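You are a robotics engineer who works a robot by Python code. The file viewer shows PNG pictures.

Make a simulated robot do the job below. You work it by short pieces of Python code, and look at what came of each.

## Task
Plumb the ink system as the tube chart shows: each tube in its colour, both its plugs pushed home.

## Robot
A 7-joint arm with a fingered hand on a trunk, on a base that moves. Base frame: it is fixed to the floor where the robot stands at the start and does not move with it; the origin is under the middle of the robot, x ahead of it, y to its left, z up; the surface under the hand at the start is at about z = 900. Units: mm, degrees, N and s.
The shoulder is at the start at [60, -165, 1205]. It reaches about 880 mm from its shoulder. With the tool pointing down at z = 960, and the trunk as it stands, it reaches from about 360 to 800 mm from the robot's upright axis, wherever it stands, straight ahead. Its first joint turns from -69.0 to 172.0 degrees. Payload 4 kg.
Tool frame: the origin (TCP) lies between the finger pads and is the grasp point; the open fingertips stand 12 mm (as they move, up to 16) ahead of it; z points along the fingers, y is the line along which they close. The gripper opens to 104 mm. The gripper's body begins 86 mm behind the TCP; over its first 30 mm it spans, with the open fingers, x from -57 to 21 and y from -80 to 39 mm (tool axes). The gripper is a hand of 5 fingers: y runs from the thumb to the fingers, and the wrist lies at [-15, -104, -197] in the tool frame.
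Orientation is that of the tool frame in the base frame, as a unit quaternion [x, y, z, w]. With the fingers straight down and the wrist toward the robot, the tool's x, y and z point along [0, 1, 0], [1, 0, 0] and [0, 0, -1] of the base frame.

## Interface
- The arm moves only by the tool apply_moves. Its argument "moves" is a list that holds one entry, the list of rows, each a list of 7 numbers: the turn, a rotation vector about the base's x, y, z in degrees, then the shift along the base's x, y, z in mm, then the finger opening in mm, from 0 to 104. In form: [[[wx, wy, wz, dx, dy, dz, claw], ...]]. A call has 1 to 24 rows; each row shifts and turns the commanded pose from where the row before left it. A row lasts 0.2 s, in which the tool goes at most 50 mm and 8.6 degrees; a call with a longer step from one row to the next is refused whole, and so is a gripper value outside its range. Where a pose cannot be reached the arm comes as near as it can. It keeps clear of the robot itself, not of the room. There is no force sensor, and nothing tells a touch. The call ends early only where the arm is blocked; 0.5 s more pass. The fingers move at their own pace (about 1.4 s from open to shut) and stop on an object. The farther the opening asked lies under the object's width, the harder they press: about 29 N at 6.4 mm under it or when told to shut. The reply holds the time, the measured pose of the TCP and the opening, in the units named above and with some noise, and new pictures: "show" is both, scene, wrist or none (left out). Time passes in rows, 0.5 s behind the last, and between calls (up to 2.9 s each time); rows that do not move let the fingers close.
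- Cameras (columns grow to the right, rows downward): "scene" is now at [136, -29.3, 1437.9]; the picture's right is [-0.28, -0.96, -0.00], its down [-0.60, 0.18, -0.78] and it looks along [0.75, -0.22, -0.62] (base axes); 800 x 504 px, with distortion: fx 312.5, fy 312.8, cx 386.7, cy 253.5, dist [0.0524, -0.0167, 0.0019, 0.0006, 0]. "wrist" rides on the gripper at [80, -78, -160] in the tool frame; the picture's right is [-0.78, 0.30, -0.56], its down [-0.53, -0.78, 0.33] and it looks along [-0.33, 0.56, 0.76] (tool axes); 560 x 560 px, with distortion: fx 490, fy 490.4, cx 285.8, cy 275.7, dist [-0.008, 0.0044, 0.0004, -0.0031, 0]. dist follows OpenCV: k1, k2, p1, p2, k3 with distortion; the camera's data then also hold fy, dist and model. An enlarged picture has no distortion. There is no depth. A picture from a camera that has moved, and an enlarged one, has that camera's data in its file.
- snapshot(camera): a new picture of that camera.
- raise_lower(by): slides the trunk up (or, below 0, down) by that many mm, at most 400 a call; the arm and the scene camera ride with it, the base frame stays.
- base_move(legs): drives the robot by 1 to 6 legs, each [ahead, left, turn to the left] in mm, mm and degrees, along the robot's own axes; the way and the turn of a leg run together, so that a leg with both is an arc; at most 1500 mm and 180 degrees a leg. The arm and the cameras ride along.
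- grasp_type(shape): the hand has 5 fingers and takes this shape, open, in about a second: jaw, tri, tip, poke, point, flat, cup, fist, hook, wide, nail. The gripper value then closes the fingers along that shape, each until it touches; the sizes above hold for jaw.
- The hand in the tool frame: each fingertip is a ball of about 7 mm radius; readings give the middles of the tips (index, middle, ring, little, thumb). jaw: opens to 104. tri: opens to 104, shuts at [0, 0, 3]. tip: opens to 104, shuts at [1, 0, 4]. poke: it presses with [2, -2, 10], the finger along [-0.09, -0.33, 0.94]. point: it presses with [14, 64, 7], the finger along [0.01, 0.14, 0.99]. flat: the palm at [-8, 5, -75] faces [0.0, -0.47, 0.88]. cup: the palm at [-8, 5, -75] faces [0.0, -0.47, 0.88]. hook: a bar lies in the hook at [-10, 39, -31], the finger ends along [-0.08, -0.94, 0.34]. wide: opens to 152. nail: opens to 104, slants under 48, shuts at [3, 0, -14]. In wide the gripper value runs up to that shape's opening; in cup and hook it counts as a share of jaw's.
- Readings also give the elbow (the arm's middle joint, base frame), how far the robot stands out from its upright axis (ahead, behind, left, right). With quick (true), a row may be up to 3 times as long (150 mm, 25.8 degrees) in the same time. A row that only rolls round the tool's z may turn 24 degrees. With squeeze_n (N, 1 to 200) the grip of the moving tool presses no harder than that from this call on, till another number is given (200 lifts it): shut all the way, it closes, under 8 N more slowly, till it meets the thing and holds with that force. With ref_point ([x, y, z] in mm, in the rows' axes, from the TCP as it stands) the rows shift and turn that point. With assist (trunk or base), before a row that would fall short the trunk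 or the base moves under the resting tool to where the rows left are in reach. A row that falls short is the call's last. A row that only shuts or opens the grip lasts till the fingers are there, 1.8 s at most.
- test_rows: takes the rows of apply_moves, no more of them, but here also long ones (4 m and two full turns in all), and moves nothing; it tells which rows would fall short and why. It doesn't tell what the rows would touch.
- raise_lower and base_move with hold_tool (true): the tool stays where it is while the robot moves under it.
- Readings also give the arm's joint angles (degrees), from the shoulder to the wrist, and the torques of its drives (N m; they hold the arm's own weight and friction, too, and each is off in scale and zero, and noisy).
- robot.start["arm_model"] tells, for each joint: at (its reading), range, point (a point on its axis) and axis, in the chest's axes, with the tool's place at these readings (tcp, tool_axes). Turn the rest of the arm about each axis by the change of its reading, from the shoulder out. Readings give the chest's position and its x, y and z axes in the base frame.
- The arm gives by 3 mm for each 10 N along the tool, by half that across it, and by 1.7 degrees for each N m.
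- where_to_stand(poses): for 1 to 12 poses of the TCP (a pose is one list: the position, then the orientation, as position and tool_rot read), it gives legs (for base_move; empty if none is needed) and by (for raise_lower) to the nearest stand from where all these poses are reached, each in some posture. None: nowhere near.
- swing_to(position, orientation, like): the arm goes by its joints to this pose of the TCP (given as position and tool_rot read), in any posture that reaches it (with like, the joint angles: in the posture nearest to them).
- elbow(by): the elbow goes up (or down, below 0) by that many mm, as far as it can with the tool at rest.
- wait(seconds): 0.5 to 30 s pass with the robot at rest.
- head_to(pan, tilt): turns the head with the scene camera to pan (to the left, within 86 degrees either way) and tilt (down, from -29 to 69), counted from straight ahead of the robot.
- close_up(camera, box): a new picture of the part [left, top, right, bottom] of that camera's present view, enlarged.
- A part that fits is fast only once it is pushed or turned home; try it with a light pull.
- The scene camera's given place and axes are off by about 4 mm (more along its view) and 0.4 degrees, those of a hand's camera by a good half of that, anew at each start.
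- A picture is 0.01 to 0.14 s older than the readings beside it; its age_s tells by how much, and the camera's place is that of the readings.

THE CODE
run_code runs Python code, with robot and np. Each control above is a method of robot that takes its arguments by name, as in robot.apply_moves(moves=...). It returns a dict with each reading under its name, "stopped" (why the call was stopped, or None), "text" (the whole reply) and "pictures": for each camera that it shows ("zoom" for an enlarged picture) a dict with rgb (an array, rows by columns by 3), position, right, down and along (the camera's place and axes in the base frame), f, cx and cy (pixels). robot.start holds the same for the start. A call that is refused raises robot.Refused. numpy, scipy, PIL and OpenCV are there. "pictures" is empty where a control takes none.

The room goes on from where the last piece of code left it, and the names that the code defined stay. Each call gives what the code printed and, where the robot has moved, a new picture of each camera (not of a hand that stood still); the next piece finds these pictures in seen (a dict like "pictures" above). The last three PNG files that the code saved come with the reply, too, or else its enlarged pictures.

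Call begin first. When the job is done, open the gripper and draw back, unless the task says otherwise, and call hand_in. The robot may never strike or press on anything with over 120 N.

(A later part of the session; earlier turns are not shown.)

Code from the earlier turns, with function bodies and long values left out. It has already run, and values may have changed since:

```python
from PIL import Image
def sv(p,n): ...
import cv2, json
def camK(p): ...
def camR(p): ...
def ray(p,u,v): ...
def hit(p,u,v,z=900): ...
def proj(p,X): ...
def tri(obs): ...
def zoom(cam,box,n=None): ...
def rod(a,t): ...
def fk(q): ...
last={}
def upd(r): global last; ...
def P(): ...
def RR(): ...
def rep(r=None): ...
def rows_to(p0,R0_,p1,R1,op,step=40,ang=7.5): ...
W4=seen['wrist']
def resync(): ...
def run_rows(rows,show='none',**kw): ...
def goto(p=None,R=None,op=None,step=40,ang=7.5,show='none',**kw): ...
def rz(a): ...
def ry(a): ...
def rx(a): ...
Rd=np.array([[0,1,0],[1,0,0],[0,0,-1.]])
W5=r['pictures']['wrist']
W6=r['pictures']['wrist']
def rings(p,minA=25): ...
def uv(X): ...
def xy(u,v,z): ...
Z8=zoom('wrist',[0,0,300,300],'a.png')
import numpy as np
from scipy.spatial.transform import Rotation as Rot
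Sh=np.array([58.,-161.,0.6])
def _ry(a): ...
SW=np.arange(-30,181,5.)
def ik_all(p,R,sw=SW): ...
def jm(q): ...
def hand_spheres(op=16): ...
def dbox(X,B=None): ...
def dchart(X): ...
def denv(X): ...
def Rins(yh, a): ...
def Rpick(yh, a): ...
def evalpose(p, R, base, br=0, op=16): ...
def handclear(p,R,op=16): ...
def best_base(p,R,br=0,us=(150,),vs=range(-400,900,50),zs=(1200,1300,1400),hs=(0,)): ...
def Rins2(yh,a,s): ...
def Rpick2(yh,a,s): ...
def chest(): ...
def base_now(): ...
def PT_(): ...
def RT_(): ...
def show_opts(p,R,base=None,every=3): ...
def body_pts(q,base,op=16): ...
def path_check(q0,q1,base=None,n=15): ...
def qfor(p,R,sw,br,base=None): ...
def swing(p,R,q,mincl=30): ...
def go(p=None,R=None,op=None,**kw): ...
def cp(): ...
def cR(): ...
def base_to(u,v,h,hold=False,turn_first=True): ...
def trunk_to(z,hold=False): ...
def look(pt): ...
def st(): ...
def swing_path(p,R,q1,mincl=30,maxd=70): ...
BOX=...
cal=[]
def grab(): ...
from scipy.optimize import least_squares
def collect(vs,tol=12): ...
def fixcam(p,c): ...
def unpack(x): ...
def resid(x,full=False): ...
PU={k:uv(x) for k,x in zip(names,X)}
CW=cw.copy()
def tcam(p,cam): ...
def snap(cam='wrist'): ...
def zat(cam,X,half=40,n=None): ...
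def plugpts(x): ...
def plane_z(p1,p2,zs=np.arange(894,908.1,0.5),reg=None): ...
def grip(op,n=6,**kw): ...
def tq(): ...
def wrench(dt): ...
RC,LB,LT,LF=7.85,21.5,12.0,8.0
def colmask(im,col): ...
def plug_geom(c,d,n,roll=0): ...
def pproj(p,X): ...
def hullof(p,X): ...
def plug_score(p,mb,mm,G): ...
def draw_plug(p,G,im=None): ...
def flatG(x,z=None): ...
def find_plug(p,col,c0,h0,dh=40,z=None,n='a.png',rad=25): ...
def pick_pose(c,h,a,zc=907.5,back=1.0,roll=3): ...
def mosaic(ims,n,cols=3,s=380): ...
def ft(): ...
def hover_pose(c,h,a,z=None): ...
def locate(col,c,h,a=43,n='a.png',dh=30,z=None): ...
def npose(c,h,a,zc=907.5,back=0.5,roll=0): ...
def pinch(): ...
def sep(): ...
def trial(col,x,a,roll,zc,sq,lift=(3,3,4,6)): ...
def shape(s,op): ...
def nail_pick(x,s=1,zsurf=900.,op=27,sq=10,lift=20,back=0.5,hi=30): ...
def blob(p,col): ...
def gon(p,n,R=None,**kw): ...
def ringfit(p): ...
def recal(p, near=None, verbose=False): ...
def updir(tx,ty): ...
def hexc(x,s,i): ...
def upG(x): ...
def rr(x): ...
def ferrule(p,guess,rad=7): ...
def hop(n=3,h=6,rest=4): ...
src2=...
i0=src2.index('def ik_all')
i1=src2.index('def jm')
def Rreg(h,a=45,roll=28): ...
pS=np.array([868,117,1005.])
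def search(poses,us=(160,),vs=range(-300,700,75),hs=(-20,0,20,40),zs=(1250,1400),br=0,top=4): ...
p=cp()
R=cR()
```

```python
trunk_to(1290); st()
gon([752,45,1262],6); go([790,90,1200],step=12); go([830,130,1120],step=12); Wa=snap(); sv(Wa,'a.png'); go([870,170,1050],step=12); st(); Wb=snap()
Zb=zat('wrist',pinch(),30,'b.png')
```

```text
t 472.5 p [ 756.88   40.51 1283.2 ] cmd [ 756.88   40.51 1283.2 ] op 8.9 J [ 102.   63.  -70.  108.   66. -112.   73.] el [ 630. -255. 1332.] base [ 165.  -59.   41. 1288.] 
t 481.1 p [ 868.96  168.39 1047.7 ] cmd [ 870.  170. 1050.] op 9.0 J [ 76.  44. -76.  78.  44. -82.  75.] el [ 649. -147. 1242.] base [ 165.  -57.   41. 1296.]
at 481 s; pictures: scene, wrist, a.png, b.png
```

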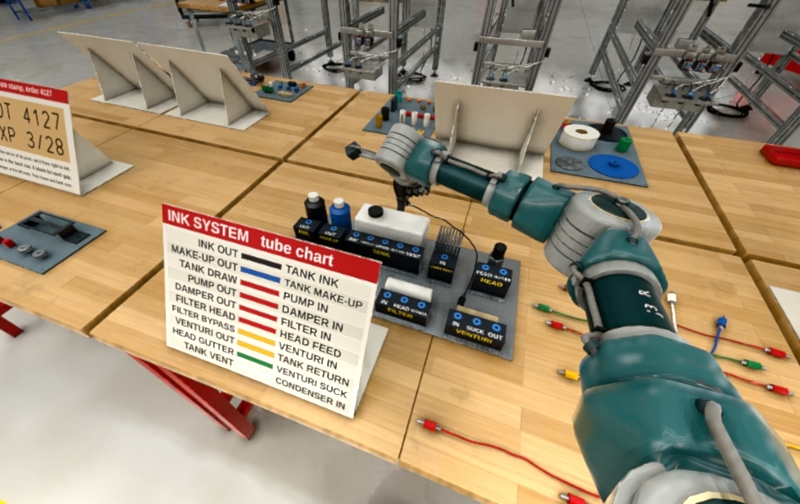

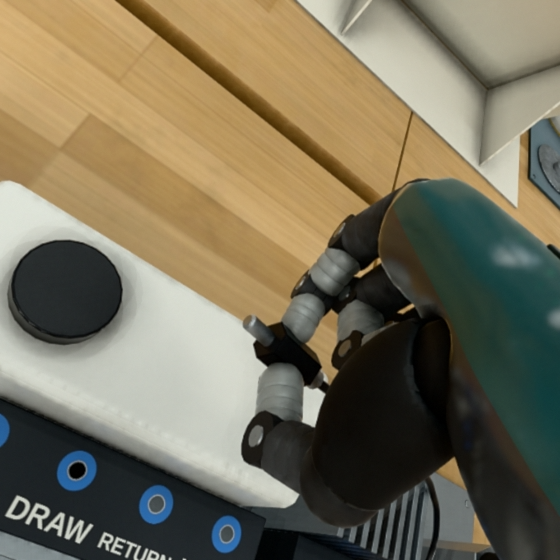

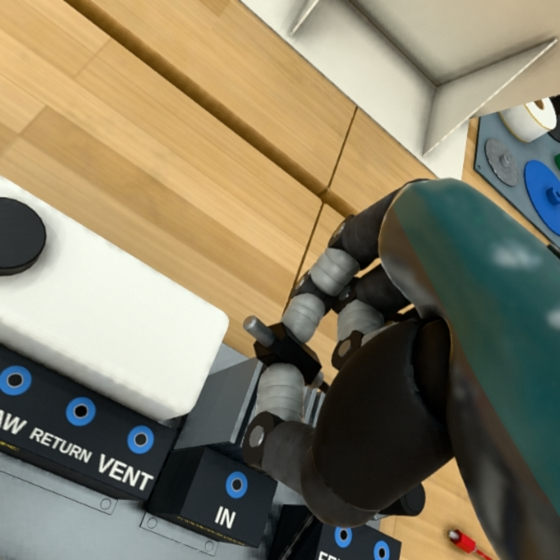

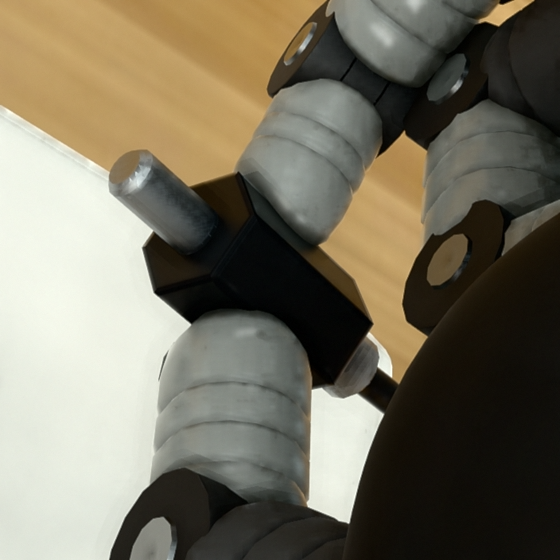

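```python
W5t=tcam(W5,'wrist');W6t=tcam(W6,'wrist');W4t=tcam(W4,'wrist');Z8t=tcam(Z8,'wrist')
Wa2=recal(Wa,None,True) if False else Wa
print('cap top',tri([(Wb,69,286),(W5t,344,194),(W6t,272,59),(W4t,99,100)]))
print('BR',tri([(Wa,228,316),(Zb,391,352),(Z8t,271,168),(W6t,363,160),(W4t,204,156)]))
c3=tcam(cal[4],'wrist'); c5=tcam(cal[5],'wrist')
for z in (998,1001,1004):
    print(z,hit(Wb,30,191,z),hit(Wb,240,322,z),hit(Wa,10,181,z),hit(Wa,220,308,z),hit(W4t,150,113,z),'| front',hit(Wb,100,415,z),'right',hit(Wa,210,370,z))
Za=zat('scene',[865,200,1000],90,'a.png')
im=Za['rgb'].copy()
for z in (1002,):
    for P4 in [[(834,110,z),(902,110,z),(902,294,z),(834,294,z)]]:
        cv2.polylines(im,[pproj(Za,np.array(P4,float)).astype(np.int32)],True,(255,0,255),1)
Image.fromarray(im).save('a.png')
```

```text
cap top (array([ 870.3 ,  246.72, 1006.81]), array([1.6 , 1.29, 1.44, 0.77]))
BR (array([904.42, 111.57, 994.92]), array([0.52, 0.92, 0.75, 0.97, 0.72]))
998 [903.33 279.91 998.  ] [903.14 170.74 998.  ] [903.   261.47 998.  ] [905.24 119.94 998.  ] [907.07 194.98 998.  ] | front [835.73 209.72 998.  ] right [864.78 109.3  998.  ]
1001 [ 901.7   279.44 1001.  ] [ 901.51  171.87 1001.  ] [ 901.39  260.88 1001.  ] [ 903.6   120.89 1001.  ] [ 904.33  194.83 1001.  ] | front [ 835.09  210.28 1001.  ] right [ 863.58  110.36 1001.  ]
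1004 [ 900.07  278.96 1004.  ] [ 899.89  173.   1004.  ] [ 899.78  260.29 1004.  ] [ 901.96  121.84 1004.  ] [ 901.58  194.69 1004.  ] | front [ 834.46  210.83 1004.  ] right [ 862.38  111.43 1004.  ]
at 481 s; pictures: a.png
```

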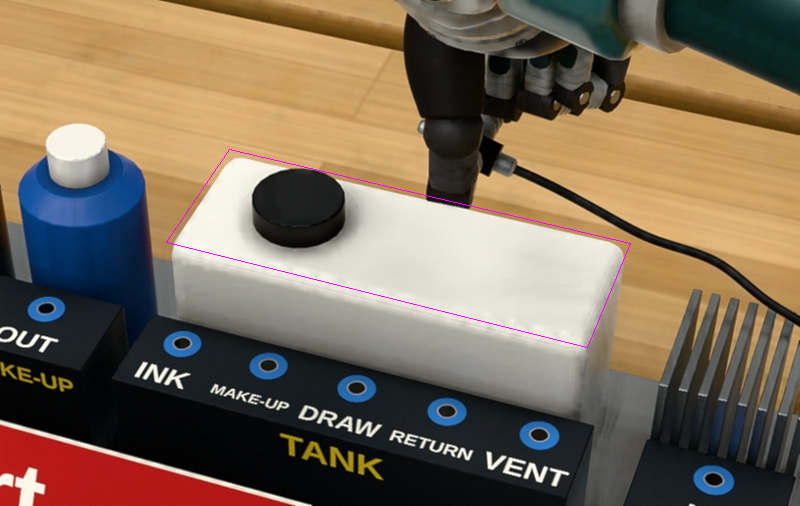

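```python
CAMT=np.array([79.2,-77.8,-155.4])
def toolcam(p):
    # the wrist picture's camera in the tool frame (fixed mount)
    Rm=np.array([[-.7762,.2956,-.5569],[-.5346,-.777,.3326],[-.3344,.5558,.7612]])
    q=fixcam(dict(p,position=np.array([80,-78,-160.]),right=Rm[0],down=Rm[1],along=Rm[2]),CW); return q
print(toolcam(Zb)['position'], camR(toolcam(Zb))*100, camR(Zb)@RT_()*100)
def hand_plug(x):
    # centre, pitch a (toward +z), yaw (toward +y), roll
    R=ry(-x[3])@rz(x[4]); d=R[:,0]; n=R[:,1]; return np.array(x[:3]),d,n
def hpt(x,s,i=None):
    c,d,n=hand_plug(x); m=np.cross(d,n)
    if i is None: return c+d*s
    an=np.radians(x[5]+60*i); return c+d*s+RC*(np.cos(an)*n+np.sin(an)*m)
def handG(x): c,d,n=hand_plug(x); return plug_geom(c,d,n,x[5])
Tc=toolcam(Zb)
pts=[(LB/2,0,(239,173)),(LB/2,-1,(250,212)),(LB/2,-2,(211,274)),(LB/2,-3,(156,292)),(LB/2,-4,(143,248)),(-LB/2,-1,(372,322)),(-LB/2,-2,(335,382)),(LB/2+LT,None,(131,172))]
s=least_squares(lambda x:np.ravel([pproj(Tc,hpt(x,a_,i)[None])[0]-t for a_,i,t in pts]),[3,0,-15,-20,0,0]); print(s.x,s.cost,ft())
Image.fromarray(draw_plug(Tc,handG(s.x))).save('a.png')
```

```text
[  78.96  -77.45 -155.85] [[-77.58  29.12 -55.98]
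 [-53.33 -77.68  33.5 ]
 [-33.73  55.85  75.79]] [[-77.64  29.11 -55.9 ]
 [-53.32 -77.62  33.65]
 [-33.59  55.93  75.78]]
[  0.98   1.58  -8.03 -13.28   1.92 -21.1 ] 35.31822798987226 [[2.7, 10.0, -14.6], [3.1, -13.6, -14.1]]
at 481 s; pictures: a.png
```

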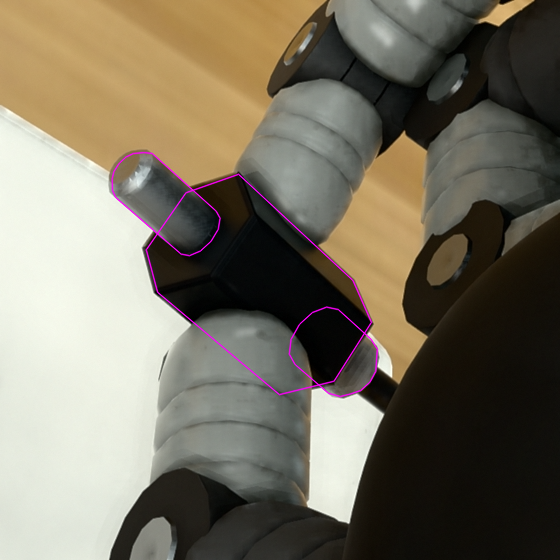

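```python
print(pproj(Tc,np.array(last['fingertips'])[[0,4]]), Tc['f']/185)
def f2(x):
    global RC,LB
    return np.r_[np.ravel([pproj(Tc,hpt(x,a_,i)[None])[0]-t for a_,i,t in pts]),(x[1]+1.8)*20]
s=least_squares(f2,[3,0,-15,-20,0,0]); print(s.x,s.cost,s.fun.round())
def f3(x):
    c,d,n=hand_plug(x); m=np.cross(d,n); o=[]
    for a_,i,t in pts:
        X=c+d*(x[7]/2+x[8]) if i is None else c+d*np.sign(a_)*x[7]/2+x[6]*(np.cos(np.radians(x[5]+60*i))*n+np.sin(np.radians(x[5]+60*i))*m)
        o.append(pproj(Tc,X[None])[0]-t)
    return np.r_[np.ravel(o),(x[1]+1.8)*20]
s3=least_squares(f3,[3,0,-15,-20,0,0,7.8,21.5,12]); print(s3.x,s3.cost)
```

```text
[[301.92 200.35]
 [233.67 390.77]] 8.806486486486486
[  4.25  -1.71 -14.   -15.85   0.63 -20.53] 96.37023390786851 [-1. -3.  7.  2.  3.  4. -1.  2. -3.  1.  1.  1.  0.  3. -7. -6.  2.]
[  4.34  -1.8  -14.36 -12.95   2.14 -21.03   7.58  20.88  10.53] 6.330336749351513
at 481 s; pictures: none, as the robot has not moved
```

```python
RC,LB,LT=7.65,21.1,11.3
ZT=996.5
def lower_until(zmin,Fmax=4.0,dz=1.0):
    t0=tq()
    while cp()[2]>zmin+0.01:
        go(cp()+[0,0,-min(dz,cp()[2]-zmin)]); F=wrench(tq()-t0); 
        if F[2]>Fmax: break
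    return F
Rp=rz(0)@ry(8)@rx(-13)@Rd; cpl=np.array([4.3,-1.8,-14.2])
tp=np.array([898,185,ZT+7.5])-Rp@cpl
print(handclear(tp+[0,0,4],Rp).round())
go(tp+[0,0,25],Rp,step=12); go(tp+[0,0,7],step=6); go(tp+[0,0,5]); F=lower_until(tp[2]-3); st(); print(F,tp)
i1=zat('wrist',pinch(),35)['rgb']
grip(18,3,squeeze_n=5); grip(28,4); i2=zat('wrist',pinch(),35)['rgb']
go(cp()+[0,0,25],step=6); i3=zat('wrist',[899,185,1003],35)['rgb']
mosaic([i1,i2,i3],'a.png')
```

```text
[  2.  12.  34.  63.  -7.   7.  36.  55.  35.  47.  56.  28.  37.  46.
  65.  77.  69.  94. 128. 102. 129.]
t 487.3 p [898.49 177.66 995.4 ] cmd [897.99 177.62 988.01] op 10.7 J [ 78.  28. -79.  46.  47. -80.  57.] el [ 636.  -51. 1228.] base [ 161.  -59.   41. 1289.] 
[2.03 1.1  3.31] [897.99 177.62 991.01]
at 492 s; pictures: scene, wrist, a.png
```

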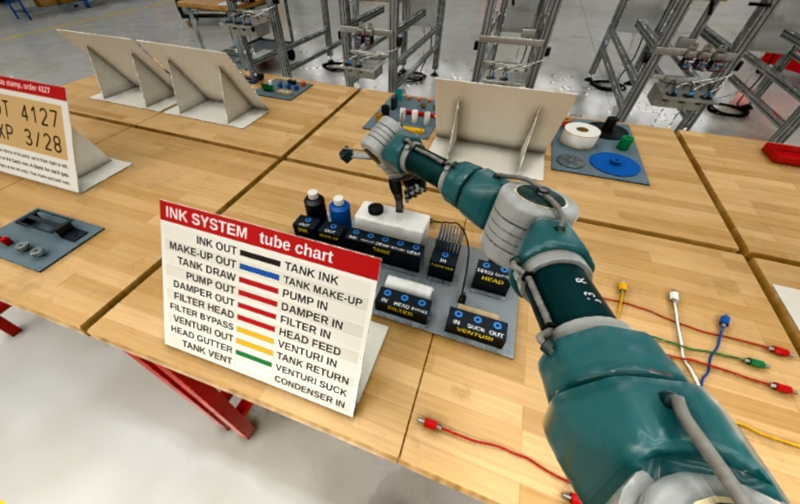

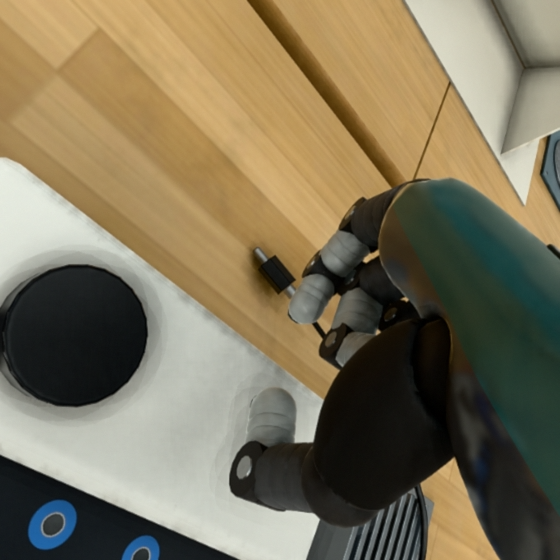

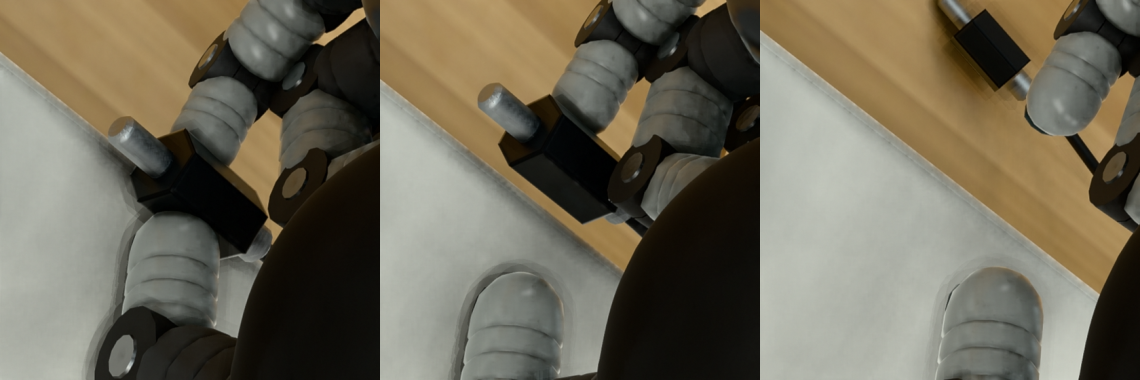

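```python
go(cp()+[0,0,50],Rpick(0,0),step=15); W=snap(); 
Zp=zat('wrist',[975,190,907],60,'a.png')
go([740,-40,1150],Rpick(10,0)); st(); W=snap()
Zs=zat('scene',[790,50,950],130,'b.png')
```

```text
t 496.4 p [ 739.22  -45.22 1148.6 ] cmd [ 740.  -40. 1150.] op 28.5 J [ 77.  88. -65. 126.  62. -86.  68.] el [ 557. -381. 1293.] base [ 164.  -60.   41. 1291.]
at 496 s; pictures: scene, wrist, a.png, b.png
```

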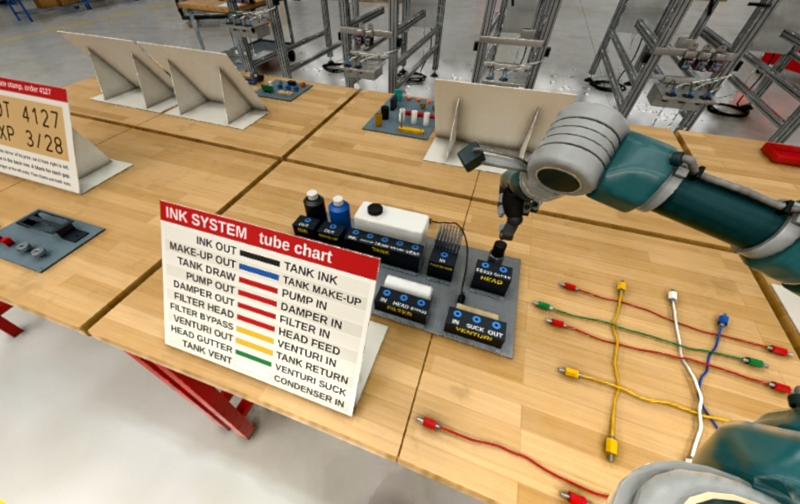

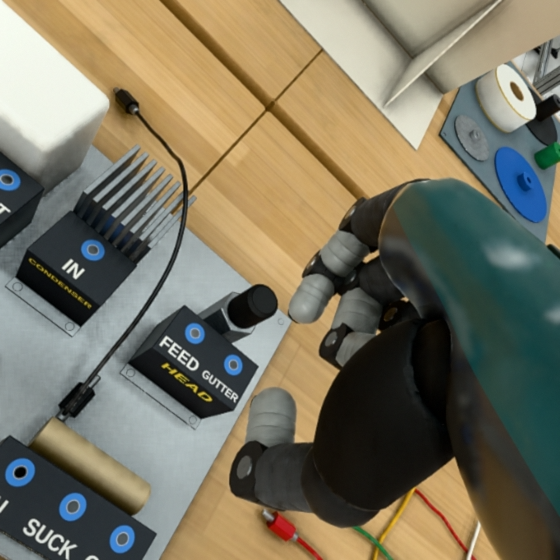

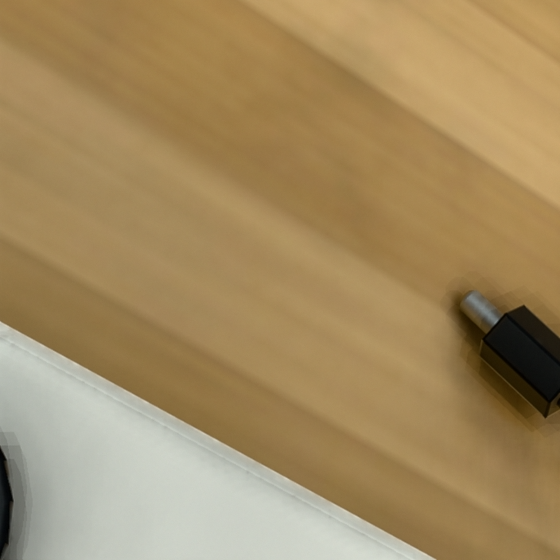

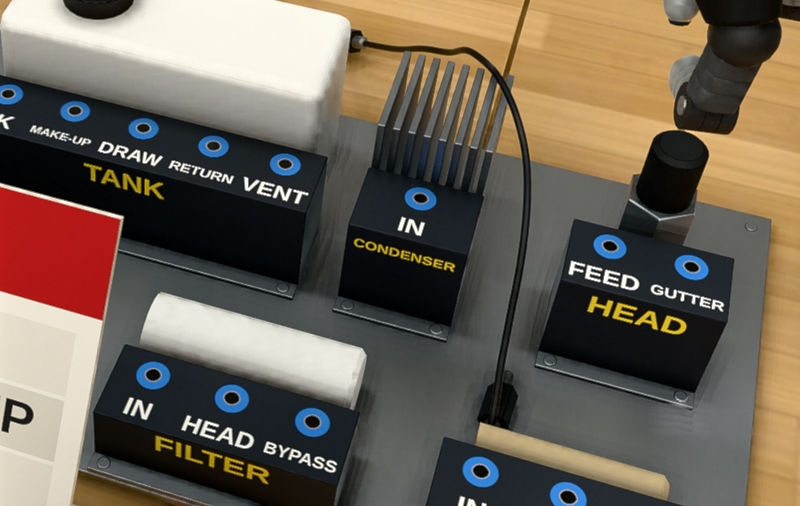

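```python
a=zat('scene',[730,0,915],30); b=zat('wrist',[730,0,915],30)
Image.fromarray(np.hstack([b['rgb'],cv2.resize(a['rgb'][153:353,300:500],(560,560),interpolation=cv2.INTER_CUBIC)])).save('a.png')
```

```text
at 496 s; pictures: a.png
```

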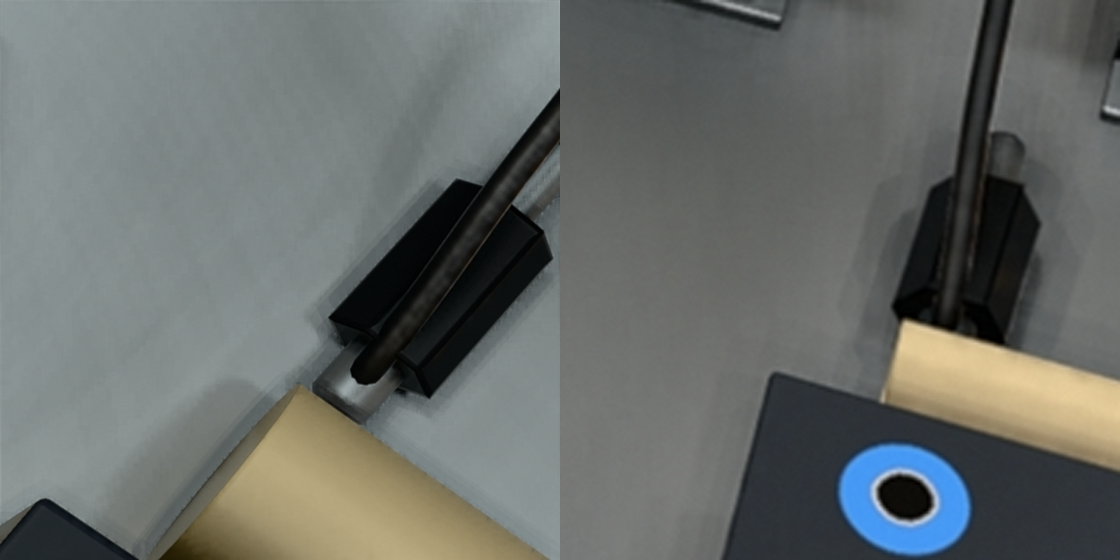

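```python
def hand_spheres(op=16):
    h=op/2
    if last['shape']=='nail' or FORCE_NAIL[0]:
        F=[[3,h+5,-14,7],[3,h+22,-15,7.5],[4,h+37,-36,8.5],[8,28,-85,15],[3,-h-6,-15,7.5],[3,-h-29,-19,9.5],[2,-h-30,-55,15],[0,-42,-85,24]]
    else:
        F=[[1,h+7,3,7],[3,h+15,-8,7.5],[5,h+23,-32,8.5],[8,25,-85,15],[0,-h-7,2,7.5],[0,-h-20,-15,9.5],[0,-h-27,-52,15],[0,-40,-85,24]]
    return np.array(F+[[-9,3,-30,7.5],[-25,0,-37,7.5],[-37,-2,-45,7.5],[-10,31,-29,8.5],[-27,28,-38,8.5],[-43,24,-47,8.5],[-15,8,-100,30],[-42,8,-92,17],[-15,-35,-115,38],[-15,-65,-145,42],[-15,-104,-197,62],
     [83,-83,-165,28],[55,-85,-175,18]],float)
FORCE_NAIL=[True]
PIN=np.array([3.5,-1.5,-14.3])
def ins_pose(k,yh,a,h=11):
    R=Rins2(yh,a,-1); return PU[k]+[0,0,h]-R@PIN,R
BOX[3]=[835,906,109,294,900,1000]; BOX[4]=[854,886,231,263,1000,1008]
for k,yh,a in [('INK_OUT',-90,80),('T_INK',-90,80),('T_VENT',-90,80),('P_IN',130,80),('P_IN',180,80),('D_IN',130,80)]:
    p,R=ins_pose(k,yh,a); print(k,yh,handclear(p,R).round())
    for br in (0,1):
        print(' br',br,end=' '); o=search([(p,R)],vs=range(-200,900,100),hs=(-20,10,40),br=br,top=1)
```

```text
INK_OUT -90 [  4.   7.  12.  31.   5.   7.  13.  27.  17.  22.  32.  17.  23.  36.
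  39.  67.  43.  71. 111. 102. 117.]
 br 0 25.3 (160, 800, 40, 1400)
     (115, (-30, 135), [-26, 80, -8, 73, 50, -67, 136])
 br 1 28.8 (160, 600, 40, 1400)
     (110, (90, 130), [53, 73, -87, 83, -126, 83, -25])
T_INK -90 [ 4.  5. 13. 35.  5.  7. 12. 25. 17. 23. 33. 15. 23. 36. 45. 70. 43. 60.
 88. 83. 98.]
 br 0 29.0 (160, 800, 40, 1400)
     (135, (100, 155), [-19, 83, -30, 49, 70, -45, 117])
 br 1 29.0 (160, 800, 40, 1400)
     (135, (100, 155), [-19, 83, -30, 49, -110, 45, -63])
T_VENT -90 [  4.   7.  10.  37.   5.   7.  13.  29.  17.  22.  32.  16.  24.  36.
  44.  69.  49.  72. 102. 102. 117.]
 br 0 29.0 (160, 600, 40, 1400)
     (130, (100, 145), [-29, 83, -16, 57, 63, -50, 125])
 br 1 29.5 (160, 300, 40, 1400)
     (110, (85, 130), [53, 73, -87, 82, -126, 83, -25])
P_IN 130 [  1.   3.  26.  59.   2.   2.  32.  52.  13.  17.  23.  17.  22.  30.
  58.  60.  65.  66.  57.  78. 112.]
 br 0 27.9 (160, 400, 40, 1400)
     (110, (90, 135), [57, 65, -92, 74, 128, -64, -99])
 br 1 30.6 (160, 300, 40, 1400)
     (110, (85, 135), [67, 53, -103, 69, -47, 60, 87])
P_IN 180 [  1.   3.  28.  42.   0.   2.  32.  52.  15.  21.  29.  13.  22.  36.
  48.  60.  65.  72.  59.  93. 107.]
 br 0 29.1 (160, 400, 40, 1400)
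     (110, (85, 135), [66, 53, -103, 69, 113, -85, -128])
 br 1 29.1 (160, 400, 40, 1400)
     (110, (85, 135), [66, 53, -103, 69, -67, 85, 52])
D_IN 130 [  1.   2.  26.  60.  -0.  -2.  28.  48.  11.  18.  26.  16.  24.  25.
  57.  61.  61.  69.  73.  79. 113.]
 br 0 33.0 (160, 0, 40, 1250)
     (85, (30, 120), [73, 37, -82, 64, 117, -76, -68])
 br 1 33.0 (160, 0, 40, 1250)
     (85, (30, 130), [73, 37, -82, 64, -63, 76, 112])
at 496 s; pictures: none, as the robot has not moved
```

```python
ZAX=900.3+RC*0.866
Wp=snap(); print(hit(Wp,125,101,ZAX),hit(Wp,137,112,ZAX)-hit(Wp,117,91,ZAX))
pA=hit(Wp,125,101,ZAX)
pp,Rp=npose(pA,70,0); print(handclear(pp,Rp,27).round())
o=search([(pp,Rp),(pp+[0,0,200],Rp)],vs=range(-100,500,50),hs=(20,40,55),zs=(1200,1290,1400),top=3)
```

```text
[989.67 131.44 906.92] [ -2.28 -26.55   0.  ]
[-0.  0. 20. 62.  0.  2. 28. 19. 15. 22. 30. 13. 22. 31. 55. 62.  7. -1.
 28. 38. 53.]
22.4 (160, 50, 40, 1290)
     (40, (10, 135), [53, 30, -25, 37, 7, -64, 58])
     (75, (10, 125), [80, 47, -69, 54, 43, -81, 65])
22.4 (160, 50, 55, 1290)
     (50, (15, 135), [34, 48, -13, 51, 15, -68, 61])
     (85, (15, 110), [81, 72, -78, 65, 51, -79, 70])
22.4 (160, 100, 40, 1290)
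     (55, (20, 135), [50, 39, -35, 44, 19, -64, 61])
     (80, (20, 120), [82, 55, -74, 59, 48, -79, 65])
at 496 s; pictures: none, as the robot has not moved
```

```python
def curve3d(p1,L1,p2,L2):
    L2=np.array(L2,float); t=np.linspace(0,len(L2)-1,len(L2)*30); D=np.c_[np.interp(t,range(len(L2)),L2[:,0]),np.interp(t,range(len(L2)),L2[:,1])]
    R2=np.array([ray(p2,*d)[1] for d in D]); out=[]
    for a in L1:
        o,w=ray(p1,*a); n=np.cross(w,p2['position']-o); n/=np.linalg.norm(n); i=np.abs(R2@n).argmin(); X,res=tri([(p1,*a),(p2,*D[i])]); out.append([*X,res[0]])
    return np.array(out)
C3=curve3d(Wp,[(90,378),(125,335),(150,301),(170,266),(182,230),(186,195),(178,160),(155,135)],Zs,[(493,422),(505,350),(519,280),(528,200),(525,140),(510,95),(485,60),(465,50),(420,50),(365,43)])
print(C3)
```

```text
[[ 758.7   -12.98  911.77    0.01]
 [ 786.22   -9.34  951.62    0.02]
 [ 793.57   -3.19 1004.71    0.22]
 [ 940.55  -11.02  805.96    0.01]
 [ 861.51   10.99  991.42    0.05]
 [ 887.4    26.13  993.08    0.11]
 [ 912.7    49.54  987.32    0.04]
 [ 947.16   81.98  950.16    0.22]]
at 496 s; pictures: none, as the robot has not moved
```

```python
FORCE_NAIL[0]=False
shape('tip',40); go([700,-30,1090],Rins(50,70)); go([715,-5,1020],Rins(90,60)); st(); Wq=snap()
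```

```text
t 504.2 p [ 716.37   -7.22 1018.5 ] cmd [ 715.   -5. 1020.] op 39.9 J [ 58.  94. -77. 128.  53. -32.  -7.] el [ 537. -401. 1293.] base [ 165.  -59.   41. 1286.]
at 504 s; pictures: scene, wrist
```

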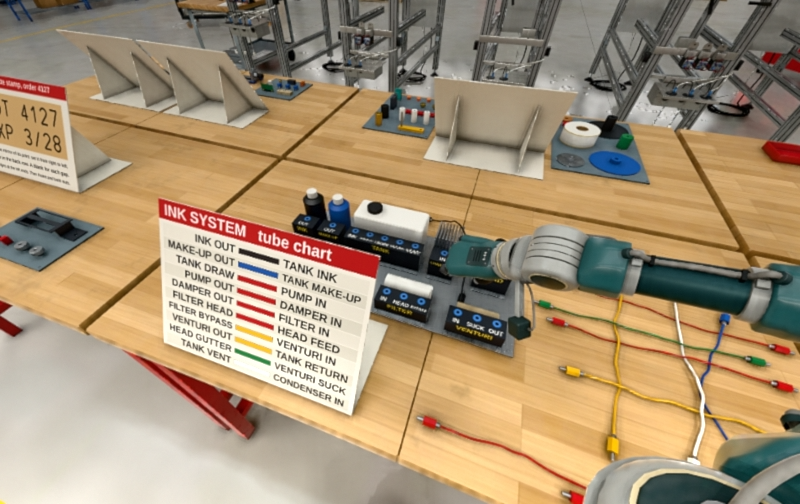

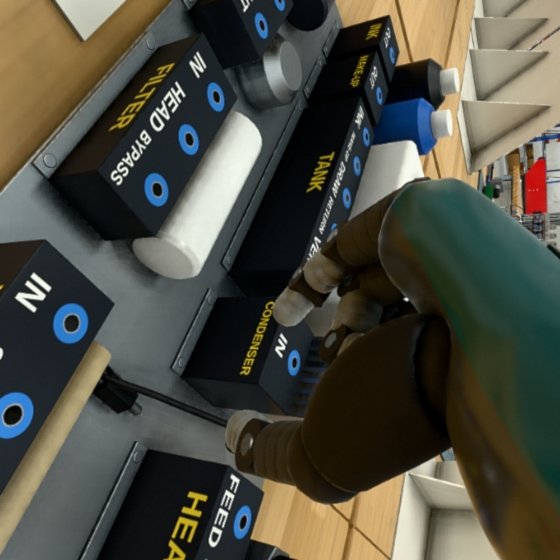

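```python
print(curve3d(Wq,[(106,376),(135,386),(170,401),(200,414),(225,424)],Wp,[(62,413),(90,378),(125,335),(150,301),(170,266),(182,230),(186,195)]))
print(curve3d(Wq,[(106,376),(135,386),(170,401),(200,414),(225,424)],Zs,[(493,422),(505,350),(519,280),(528,200),(525,140),(510,95)]))
```

```text
[[728.72 -13.19 914.8    0.  ]
 [739.13 -12.11 925.34   0.03]
 [755.31 -10.98 936.04   0.08]
 [770.21 -10.01 945.47   0.01]
 [781.98  -9.12 954.37   0.03]]
[[726.24 -14.39 918.15   0.17]
 [736.64 -13.12 927.89   0.16]
 [754.82 -11.29 936.65   0.07]
 [770.32 -10.11 945.6    0.19]
 [780.77  -9.41 955.1    0.15]]
at 504 s; pictures: none, as the robot has not moved
```

```python
p=np.array([770,-10.4,934.]); print(handclear(p,Rins(90,60),28).round())
upd(robot.elbow(by=-60)); go(p+[-22,0,38],op=28,step=15); go(p,step=8); i1=zat('wrist',cp(),35)['rgb']
grip(0,8,squeeze_n=4); i2=zat('wrist',cp(),35)['rgb']
go(cp()+[10,0,70],step=8); i3=zat('wrist',cp(),35)['rgb']; mosaic([i1,i2,i3],'a.png'); st()
```

```text
[ 17.  21.  34.  56.  14.  20.  36.  54.  27.  22.  28.  20.  18.  28.
  62.  66.  66.  88. 112.  76. 103.]
t 514.4 p [ 780.75  -11.77 1002.1 ] cmd [ 780.   -10.4 1004. ] op 0.1 J [ 55.  90. -73. 114.  67. -29. -23.] el [ 549. -387. 1276.] base [ 166.  -59.   41. 1283.]
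at 515 s; pictures: scene, wrist, a.png
```

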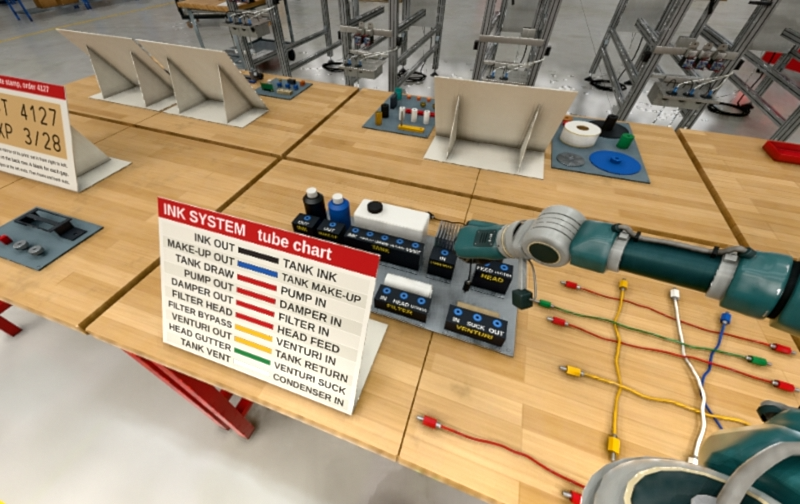

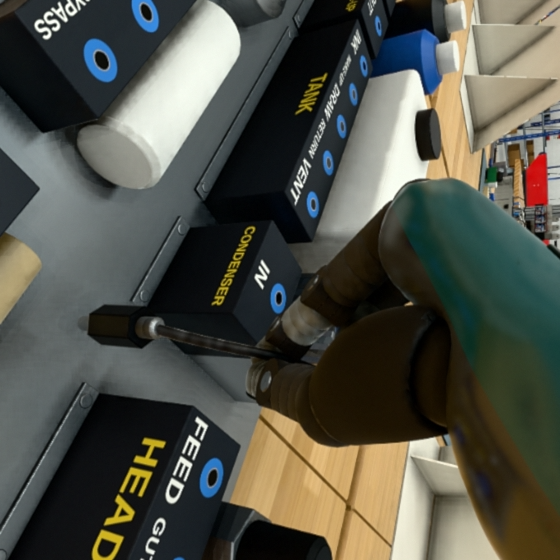

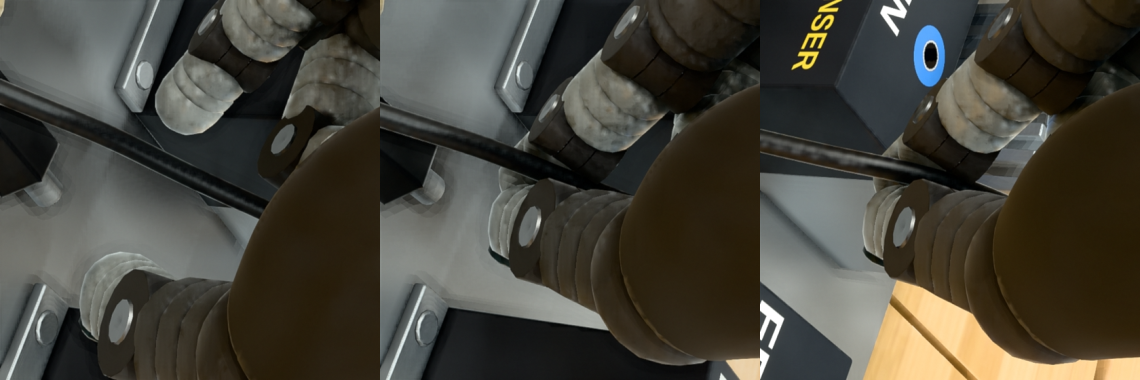

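```python
go([820,20,1130],step=12); upd(robot.elbow(by=-80)); trunk_to(1400); go([840,40,1340],Rins(70,75),step=15); st(); S=look([800,0,1100])
```

```text
t 524.9 p [ 835.05   39.93 1343.3 ] cmd [ 840.   40. 1340.] op 0.1 J [ 61.  58. -22.  94.  67. -94. -17.] el [ 627. -245. 1327.] base [ 166.  -60.   41. 1400.]
at 526 s; pictures: scene, wrist
```

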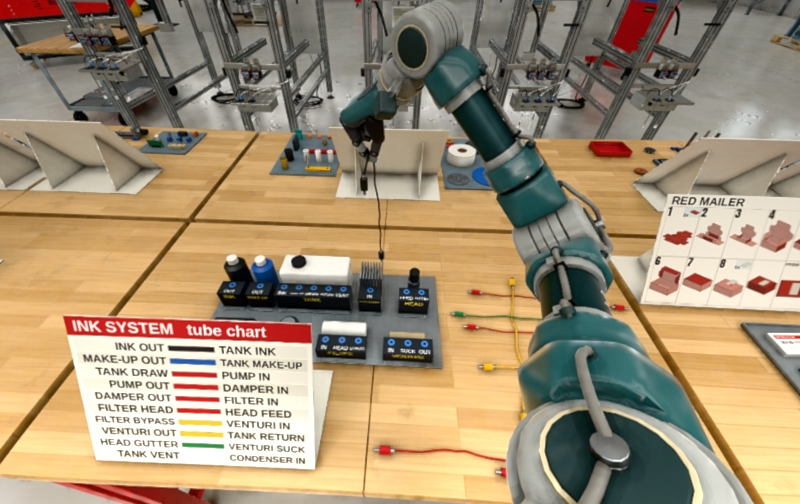

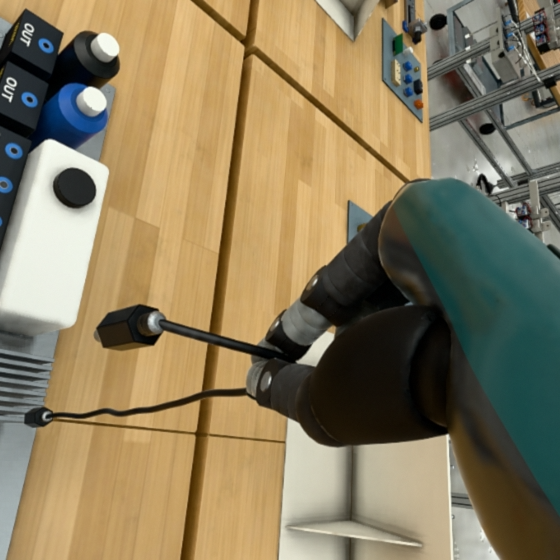

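```python
gon([700,-120,1340],12,R=Rins(60,80)); st(); gon([570,-225,1260],12,R=Rins(40,85)); upd(robot.wait(seconds=2)); st(); a=zat('scene',[580,-230,980],120,'a.png')
```

```text
t 532.1 p [ 698.11 -119.73 1341.3 ] cmd [ 700. -120. 1340.] op 0.1 J [   1.   67.   47.  125.   83. -105.   -3.] el [ 533. -374. 1285.] base [ 164.  -59.   41. 1404.] 
!! stopped/short None 20.707944825823997 2.674098950414226
time: 535.5
position: [604.6, -152.1, 1269.0]
tool_rot: [0.353, 0.934, -0.018, 0.046]
opening: 0.1
shape: tip
fingertips: [[1.1, 2.1, 4.5], [-8.6, -2.7, -55.4], [-25.2, -5.8, -62.0], [-36.0, -7.0, -67.8], [-0.2, -6.8, 3.1]]
joint angles: [-40.7, 43.3, 90.4, 144.4, 88.2, -102.7, 2.1]
joint torques: [-2.56, 10.12, 5.64, -0.01, -0.05, 0.71, 0.01]
elbow: [402.6, -391.4, 1222.7]
out of reach, approached as far as the arm can: row 11 (row 11: joint 4 at its end (1 is at the shoulder); short by 6.0 mm and 1.0 degrees)
joints allow a turn about the tool's z of: [0.0, -100.0]
trunk travel left (down, up): [-897.0, 13.0]
robot x, y, heading: [165.7, -36.7, 47.0]
stands out: [262.0, 240.0, 240.0, 481.0]
chest position: [167.9, -43.3, 1402.7]
chest axes: [[0.685, 0.7285, 0.0002], [-0.7285, 0.685, 0.0036], [0.0025, -0.0027, 1.0]]
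head pan, tilt: [-37.6, 44.4]
Traceback (most recent call last):
  File "code75", line 2, in <module>
    gon([700,-120,1340],12,R=Rins(60,80)); st(); gon([570,-225,1260],12,R=Rins(40,85)); upd(robot.wait(seconds=2)); st(); a=zat('scene',[580,-230,980],120,'a.png')
                                                 ~~~^^^^^^^^^^^^^^^^^^^^^^^^^^^^^^^^^^
  File "code50", line 5, in gon
    return run_rows([[*map(float,rv/n),*map(float,d/n),float(cmd['op'])]]*n,**kw)
  File "code10", line 13, in run_rows
    print('!! stopped/short',r['stopped'],ep,ea); print(r['text'][:900]); resync(); raise RuntimeError('short')
                                                                                    ^^^^^^^^^^^^^^^^^^^^^^^^^^^
RuntimeError: short
at 536 s; pictures: scene, wrist
```

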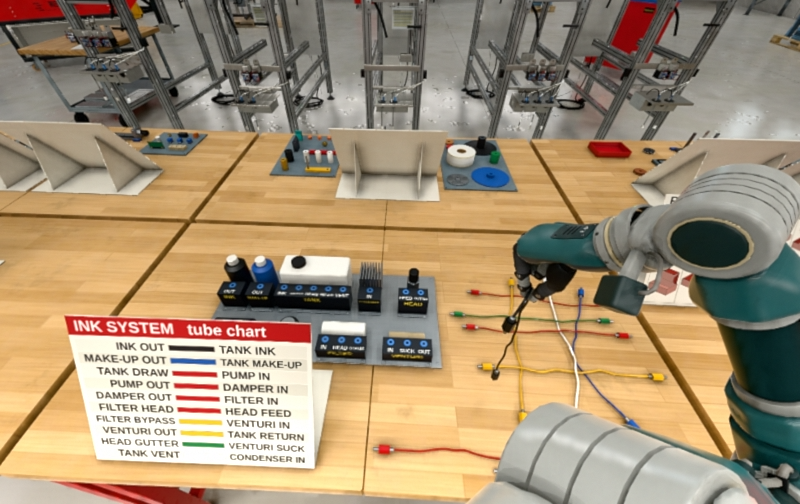

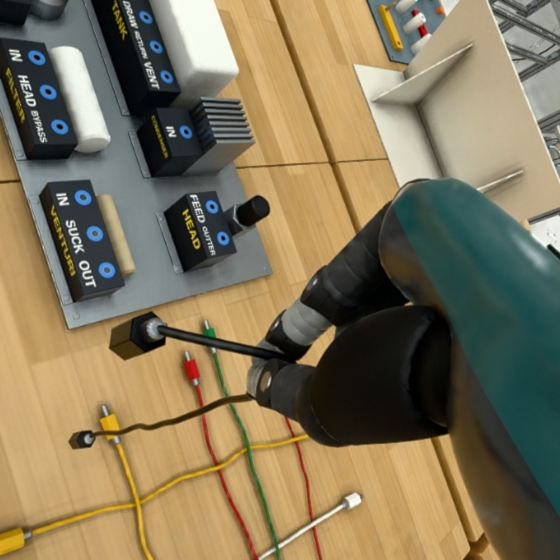

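```python
base_to(60,-90,10,hold=True,turn_first=False); st()
gon([572,-222,1250],12,R=Rins(40,85)); upd(robot.wait(seconds=2)); st(); S=look([580,-100,950]); a=zat('scene',[580,-230,980],120,'a.png')
```

```text
t 545.8 p [ 584.82 -220.84 1270.3 ] cmd [ 584.82 -220.84 1270.3 ] op 0.1 J [-46. 111.  52. 120.  89. -52.  16.] el [ 298. -530. 1486.] base [  59.  -90.    9. 1400.] 
t 551.4 p [ 568.95 -221.59 1249.4 ] cmd [ 572. -222. 1250.] op 0.1 J [-47. 109.  50. 123.  84. -51.  21.] el [ 292. -537. 1473.] base [  59.  -90.    9. 1400.]
at 553 s; pictures: scene, wrist, a.png
```

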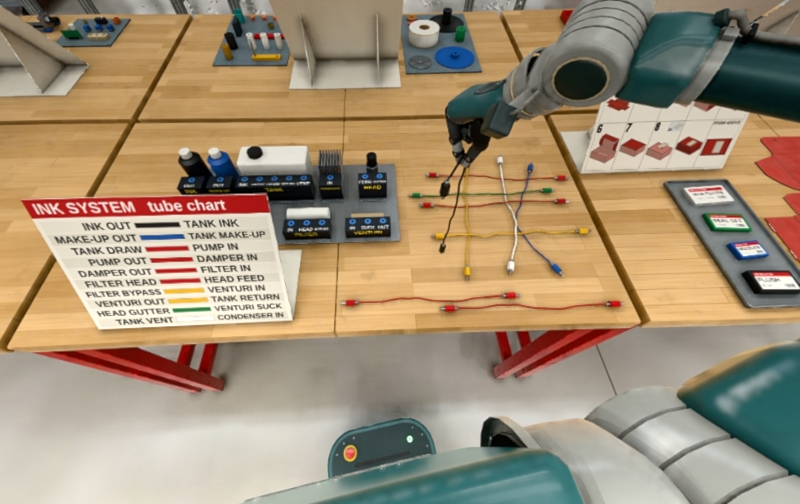

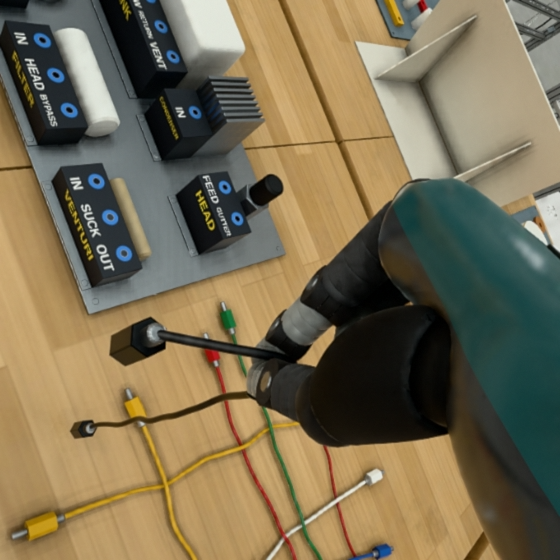

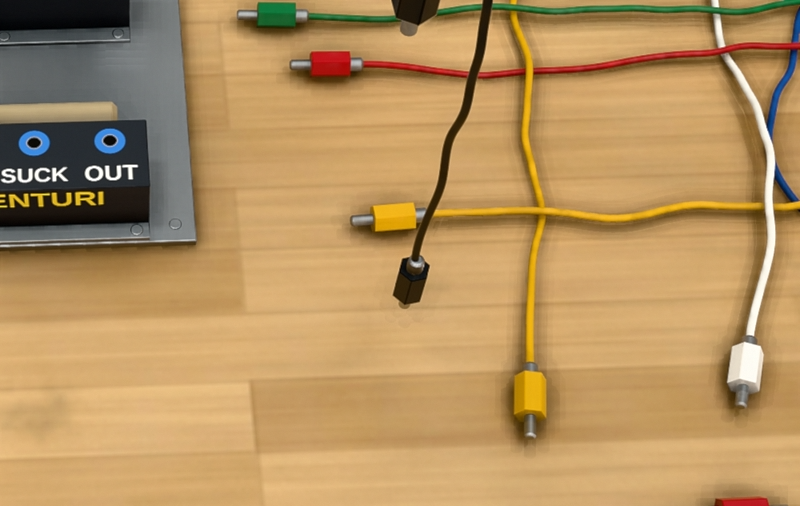

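```python
go([572,-205,1212],step=6); go([572,-140,1185],step=12); go([572,-50,1100],step=15); go([572,20,990],Rins(55,85),step=15); go([575,45,935],step=10); grip(30,6); go(cp()+[0,0,80],step=15); st()
go([590,-60,1120],Rpick(20,0)); a=zat('scene',[570,-80,910],150,'a.png')
```

```text
!! stopped/short None 138.79619644502012 14.847290563347146
time: 563.0
position: [572.0, 3.8, 1106.1]
tool_rot: [0.373, 0.927, -0.018, 0.04]
opening: 0.1
shape: tip
fingertips: [[1.1, 2.1, 4.5], [-8.6, -2.7, -55.4], [-25.2, -5.8, -62.0], [-36.0, -7.0, -67.8], [-0.2, -6.8, 3.1]]
joint angles: [-66.4, 146.5, 43.1, 118.1, 43.6, -37.9, 79.3]
joint torques: [12.94, 1.99, 7.96, -0.88, -0.31, 0.04, 0.01]
elbow: [471.9, -319.1, 1500.1]
out of reach, approached as far as the arm can: row 1 (row 1: joint 1, 2 at its end (1 is at the shoulder); short by 15.0 mm and 2.0 degrees)
joints allow a turn about the tool's z of: [0.0, -20.0]
trunk travel left (down, up): [-894.0, 16.0]
robot x, y, heading: [64.5, -79.7, 15.0]
stands out: [560.0, 240.0, 240.0, 422.0]
chest position: [67.9, -81.7, 1398.7]
chest axes: [[0.9649, 0.2625, -0.0027], [-0.2624, 0.9649, 0.0022], [0.0031, -0.0014, 1.0]]
head pan, tilt: [-11.3, 58.9]
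Traceback (most recent call last):
  File "code77", line 2, in <module>
    go([572,-205,1212],step=6); go([572,-140,1185],step=12); go([572,-50,1100],step=15); go([572,20,990],Rins(55,85),step=15); go([575,45,935],step=10); grip(30,6); go(cp()+[0,0,80],step=15); st()
                                                                                         ~~^^^^^^^^^^^^^^^^^^^^^^^^^^^^^^^^^^
  File "code20", line 37, in go
    return goto(None if p is None else RT@np.array(p,float),None if R is None else RT@R,op,**kw)
  File "code10", line 17, in goto
    return run_rows(rows_to(cmd['p'],cmd['R'],p,R,op,step,ang),show=show,**kw)
  File "code10", line 13, in run_rows
    print('!! stopped/short',r['stopped'],ep,ea); print(r['text'][:900]); resync(); raise RuntimeError('short')
                                                                                    ^^^^^^^^^^^^^^^^^^^^^^^^^^^
RuntimeError: short
at 563 s; pictures: scene, wrist
```

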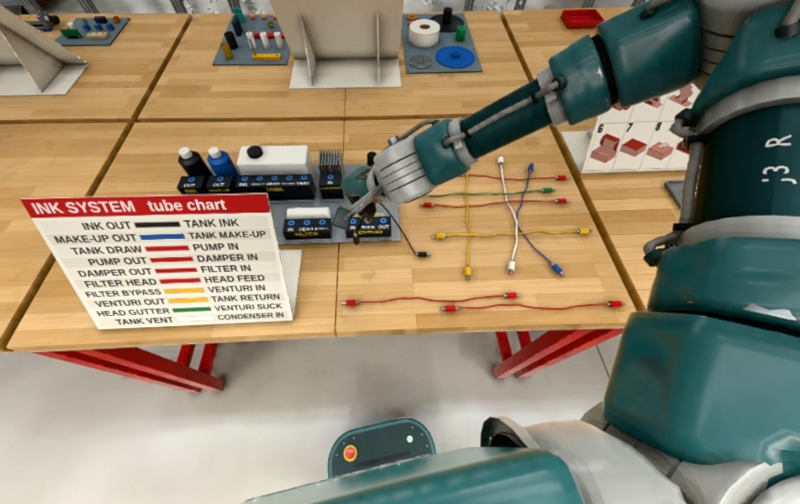

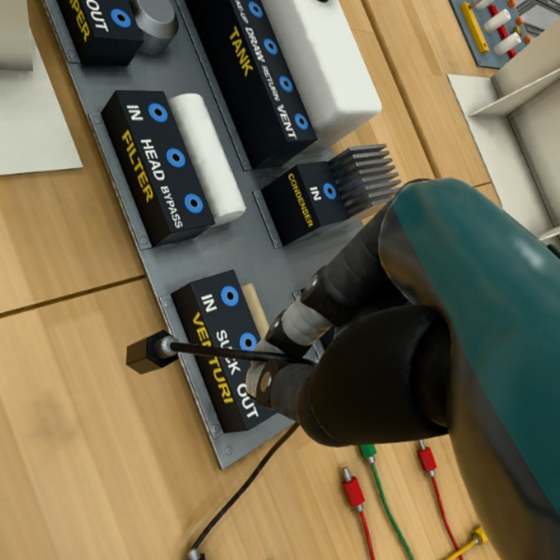

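```python
from scipy.spatial.transform import Slerp
def states(p,R,base):
    C=rz(base[2]); c=np.array([base[0],base[1],base[3]]); Q=[];Es=[];sws=[]
    for sb in (0,1):
        o=ik_all(C.T@(p-c),C.T@R,SW,sb)
        if o is None: return None
        q,E,W=o
        for br in (0,1): Q.append(q[:,br]); Es.append(E); sws.append(SW)
    Q=np.vstack(Q); E=np.vstack(Es)@C.T+c; sws=np.concatenate(sws); m=jm(Q); ok=m>1.0
    Q,E,m,sws=Q[ok],E[ok],m[ok],sws[ok]
    if not len(Q): return None
    W=C@W+c; S=C@Sh+c; t=np.linspace(0,1,8)[None,:,None]
    cl=np.minimum((denv(E[:,None]*(1-t)+W*t)-50).min(1),(denv(E[:,None]*(1-t)+S*t)-62).min(1))
    El=(E-c)@C; body=np.hypot(np.maximum(np.abs(El[:,0])-120,0),np.maximum(np.abs(El[:,1])-130,0))-60
    cost=np.maximum(25-m,0)**2/10+np.maximum(60-cl,0)**2/20+np.maximum(40-body,0)**2/20+(sws-60)**2/800+np.maximum(15-np.abs(Q[:,5]),0)**2/20+np.maximum(Q[:,1]-75,0)**2/40+1e4*(cl<12)
    return Q,cost,cl,m
def plan(way,q0=None,base=None,br=None,step=60,ang=20):
    base=base or base_now(); q0=np.array(last['joint angles']) if q0 is None else np.array(q0)
    P_=[way[0]]
    for (p0,R0_),(p1,R1) in zip(way[:-1],way[1:]):
        rv=Rot.from_matrix(R1@R0_.T).as_rotvec(); n=int(max(1,np.ceil(np.linalg.norm(p1-p0)/step),np.ceil(np.degrees(np.linalg.norm(rv))/ang)))
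        P_+=[(p0+(p1-p0)*i/n,Rot.from_rotvec(rv*i/n).as_matrix()@R0_) for i in range(1,n+1)]
    prev=q0[None]; acc=np.zeros(1); back_=[];St=[]
    for p,R in P_[1:]:
        s=states(p,R,base)
        if s is None: return None
        D=np.abs(s[0][:,None]-prev[None]); c=(D**2).sum(2)/60+np.maximum(D.max(2)-35,0)**2/2+acc[None]; j=c.argmin(1); acc=c.min(1)+s[1]; back_.append(j); St.append(s); prev=s[0]
    if br is not None: acc=acc+1e5*((prev[:,5]>0)!=(br==1))
    i=acc.argmin(); tot=acc[i]; out=[]
    for k in range(len(St)-1,-1,-1):
        out.append((*P_[k+1],St[k][0][i],St[k][2][i],St[k][3][i])); i=back_[k][i]
    return out[::-1],tot
def mv(*way,br=None,step=60,ang=20,maxdev=45,hc=8,dry=False,verbose=False):
    W=[(cp(),cR())]
    for w in way:
        p,R=(w if isinstance(w,tuple) else (w,None)); W.append((np.array(p,float),W[-1][1] if R is None else R))
    r=plan(W,br=br,step=step,ang=ang); assert r is not None,'unreachable'
    path,tot=r; q=np.array(last['joint angles']); dev=0; mc=1e9; c0=None; pprev=cp()
    for p,R,q1,cl,m in path:
        c,ps=path_check(q,q1,n=7); t=np.linspace(0,1,7)[:,None]; dev=max(dev,np.linalg.norm(ps-(ps[0]*(1-t)+ps[-1]*t),axis=1).max())
        if c0 is None: c0=c[0]
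        mc=min(mc,c[1:].min()); 
        if verbose: print(p.round(),q1.round(),round(cl),round(m),c.min().round())
        q=q1
    print('plan n',len(path),'cost',round(tot),'dev',round(dev),'clear',round(mc),'minjm',round(min(x[4] for x in path)),'qend',q.round())
    if dry: return path
    assert dev<=maxdev and mc>=min(hc,c0-2),'bad plan'
    for p,R,q1,cl,m in path: swing(p,R,q1,-99)
    return path
pa=mv(([572,10,1100],Rins(45,85)),([572,15,1080],Rins(50,85)),([572,20,990],Rins(55,85)),dry=True,verbose=True)
```

```text
[ 571.  -23. 1103.] [ 44.  33. -52. 114.  37. -80.  25.] 217 30 102.0
[ 572.   10. 1100.] [ 47.  29. -56. 111.  37. -79.  25.] 191 33 69.0
[ 572.   15. 1080.] [ 46.  29. -56. 108.  38. -74.  19.] 179 36 62.0
[ 572.   18. 1035.] [ 42.  29. -58. 104.  36. -67.  16.] 160 40 59.0
[572.  20. 990.] [ 39.  28. -60.  99.  35. -61.  11.] 148 45 57.0
plan n 5 cost 3718 dev 412 clear 57 minjm 30 qend [ 39.  28. -60.  99.  35. -61.  11.]
at 563 s; pictures: none, as the robot has not moved
```

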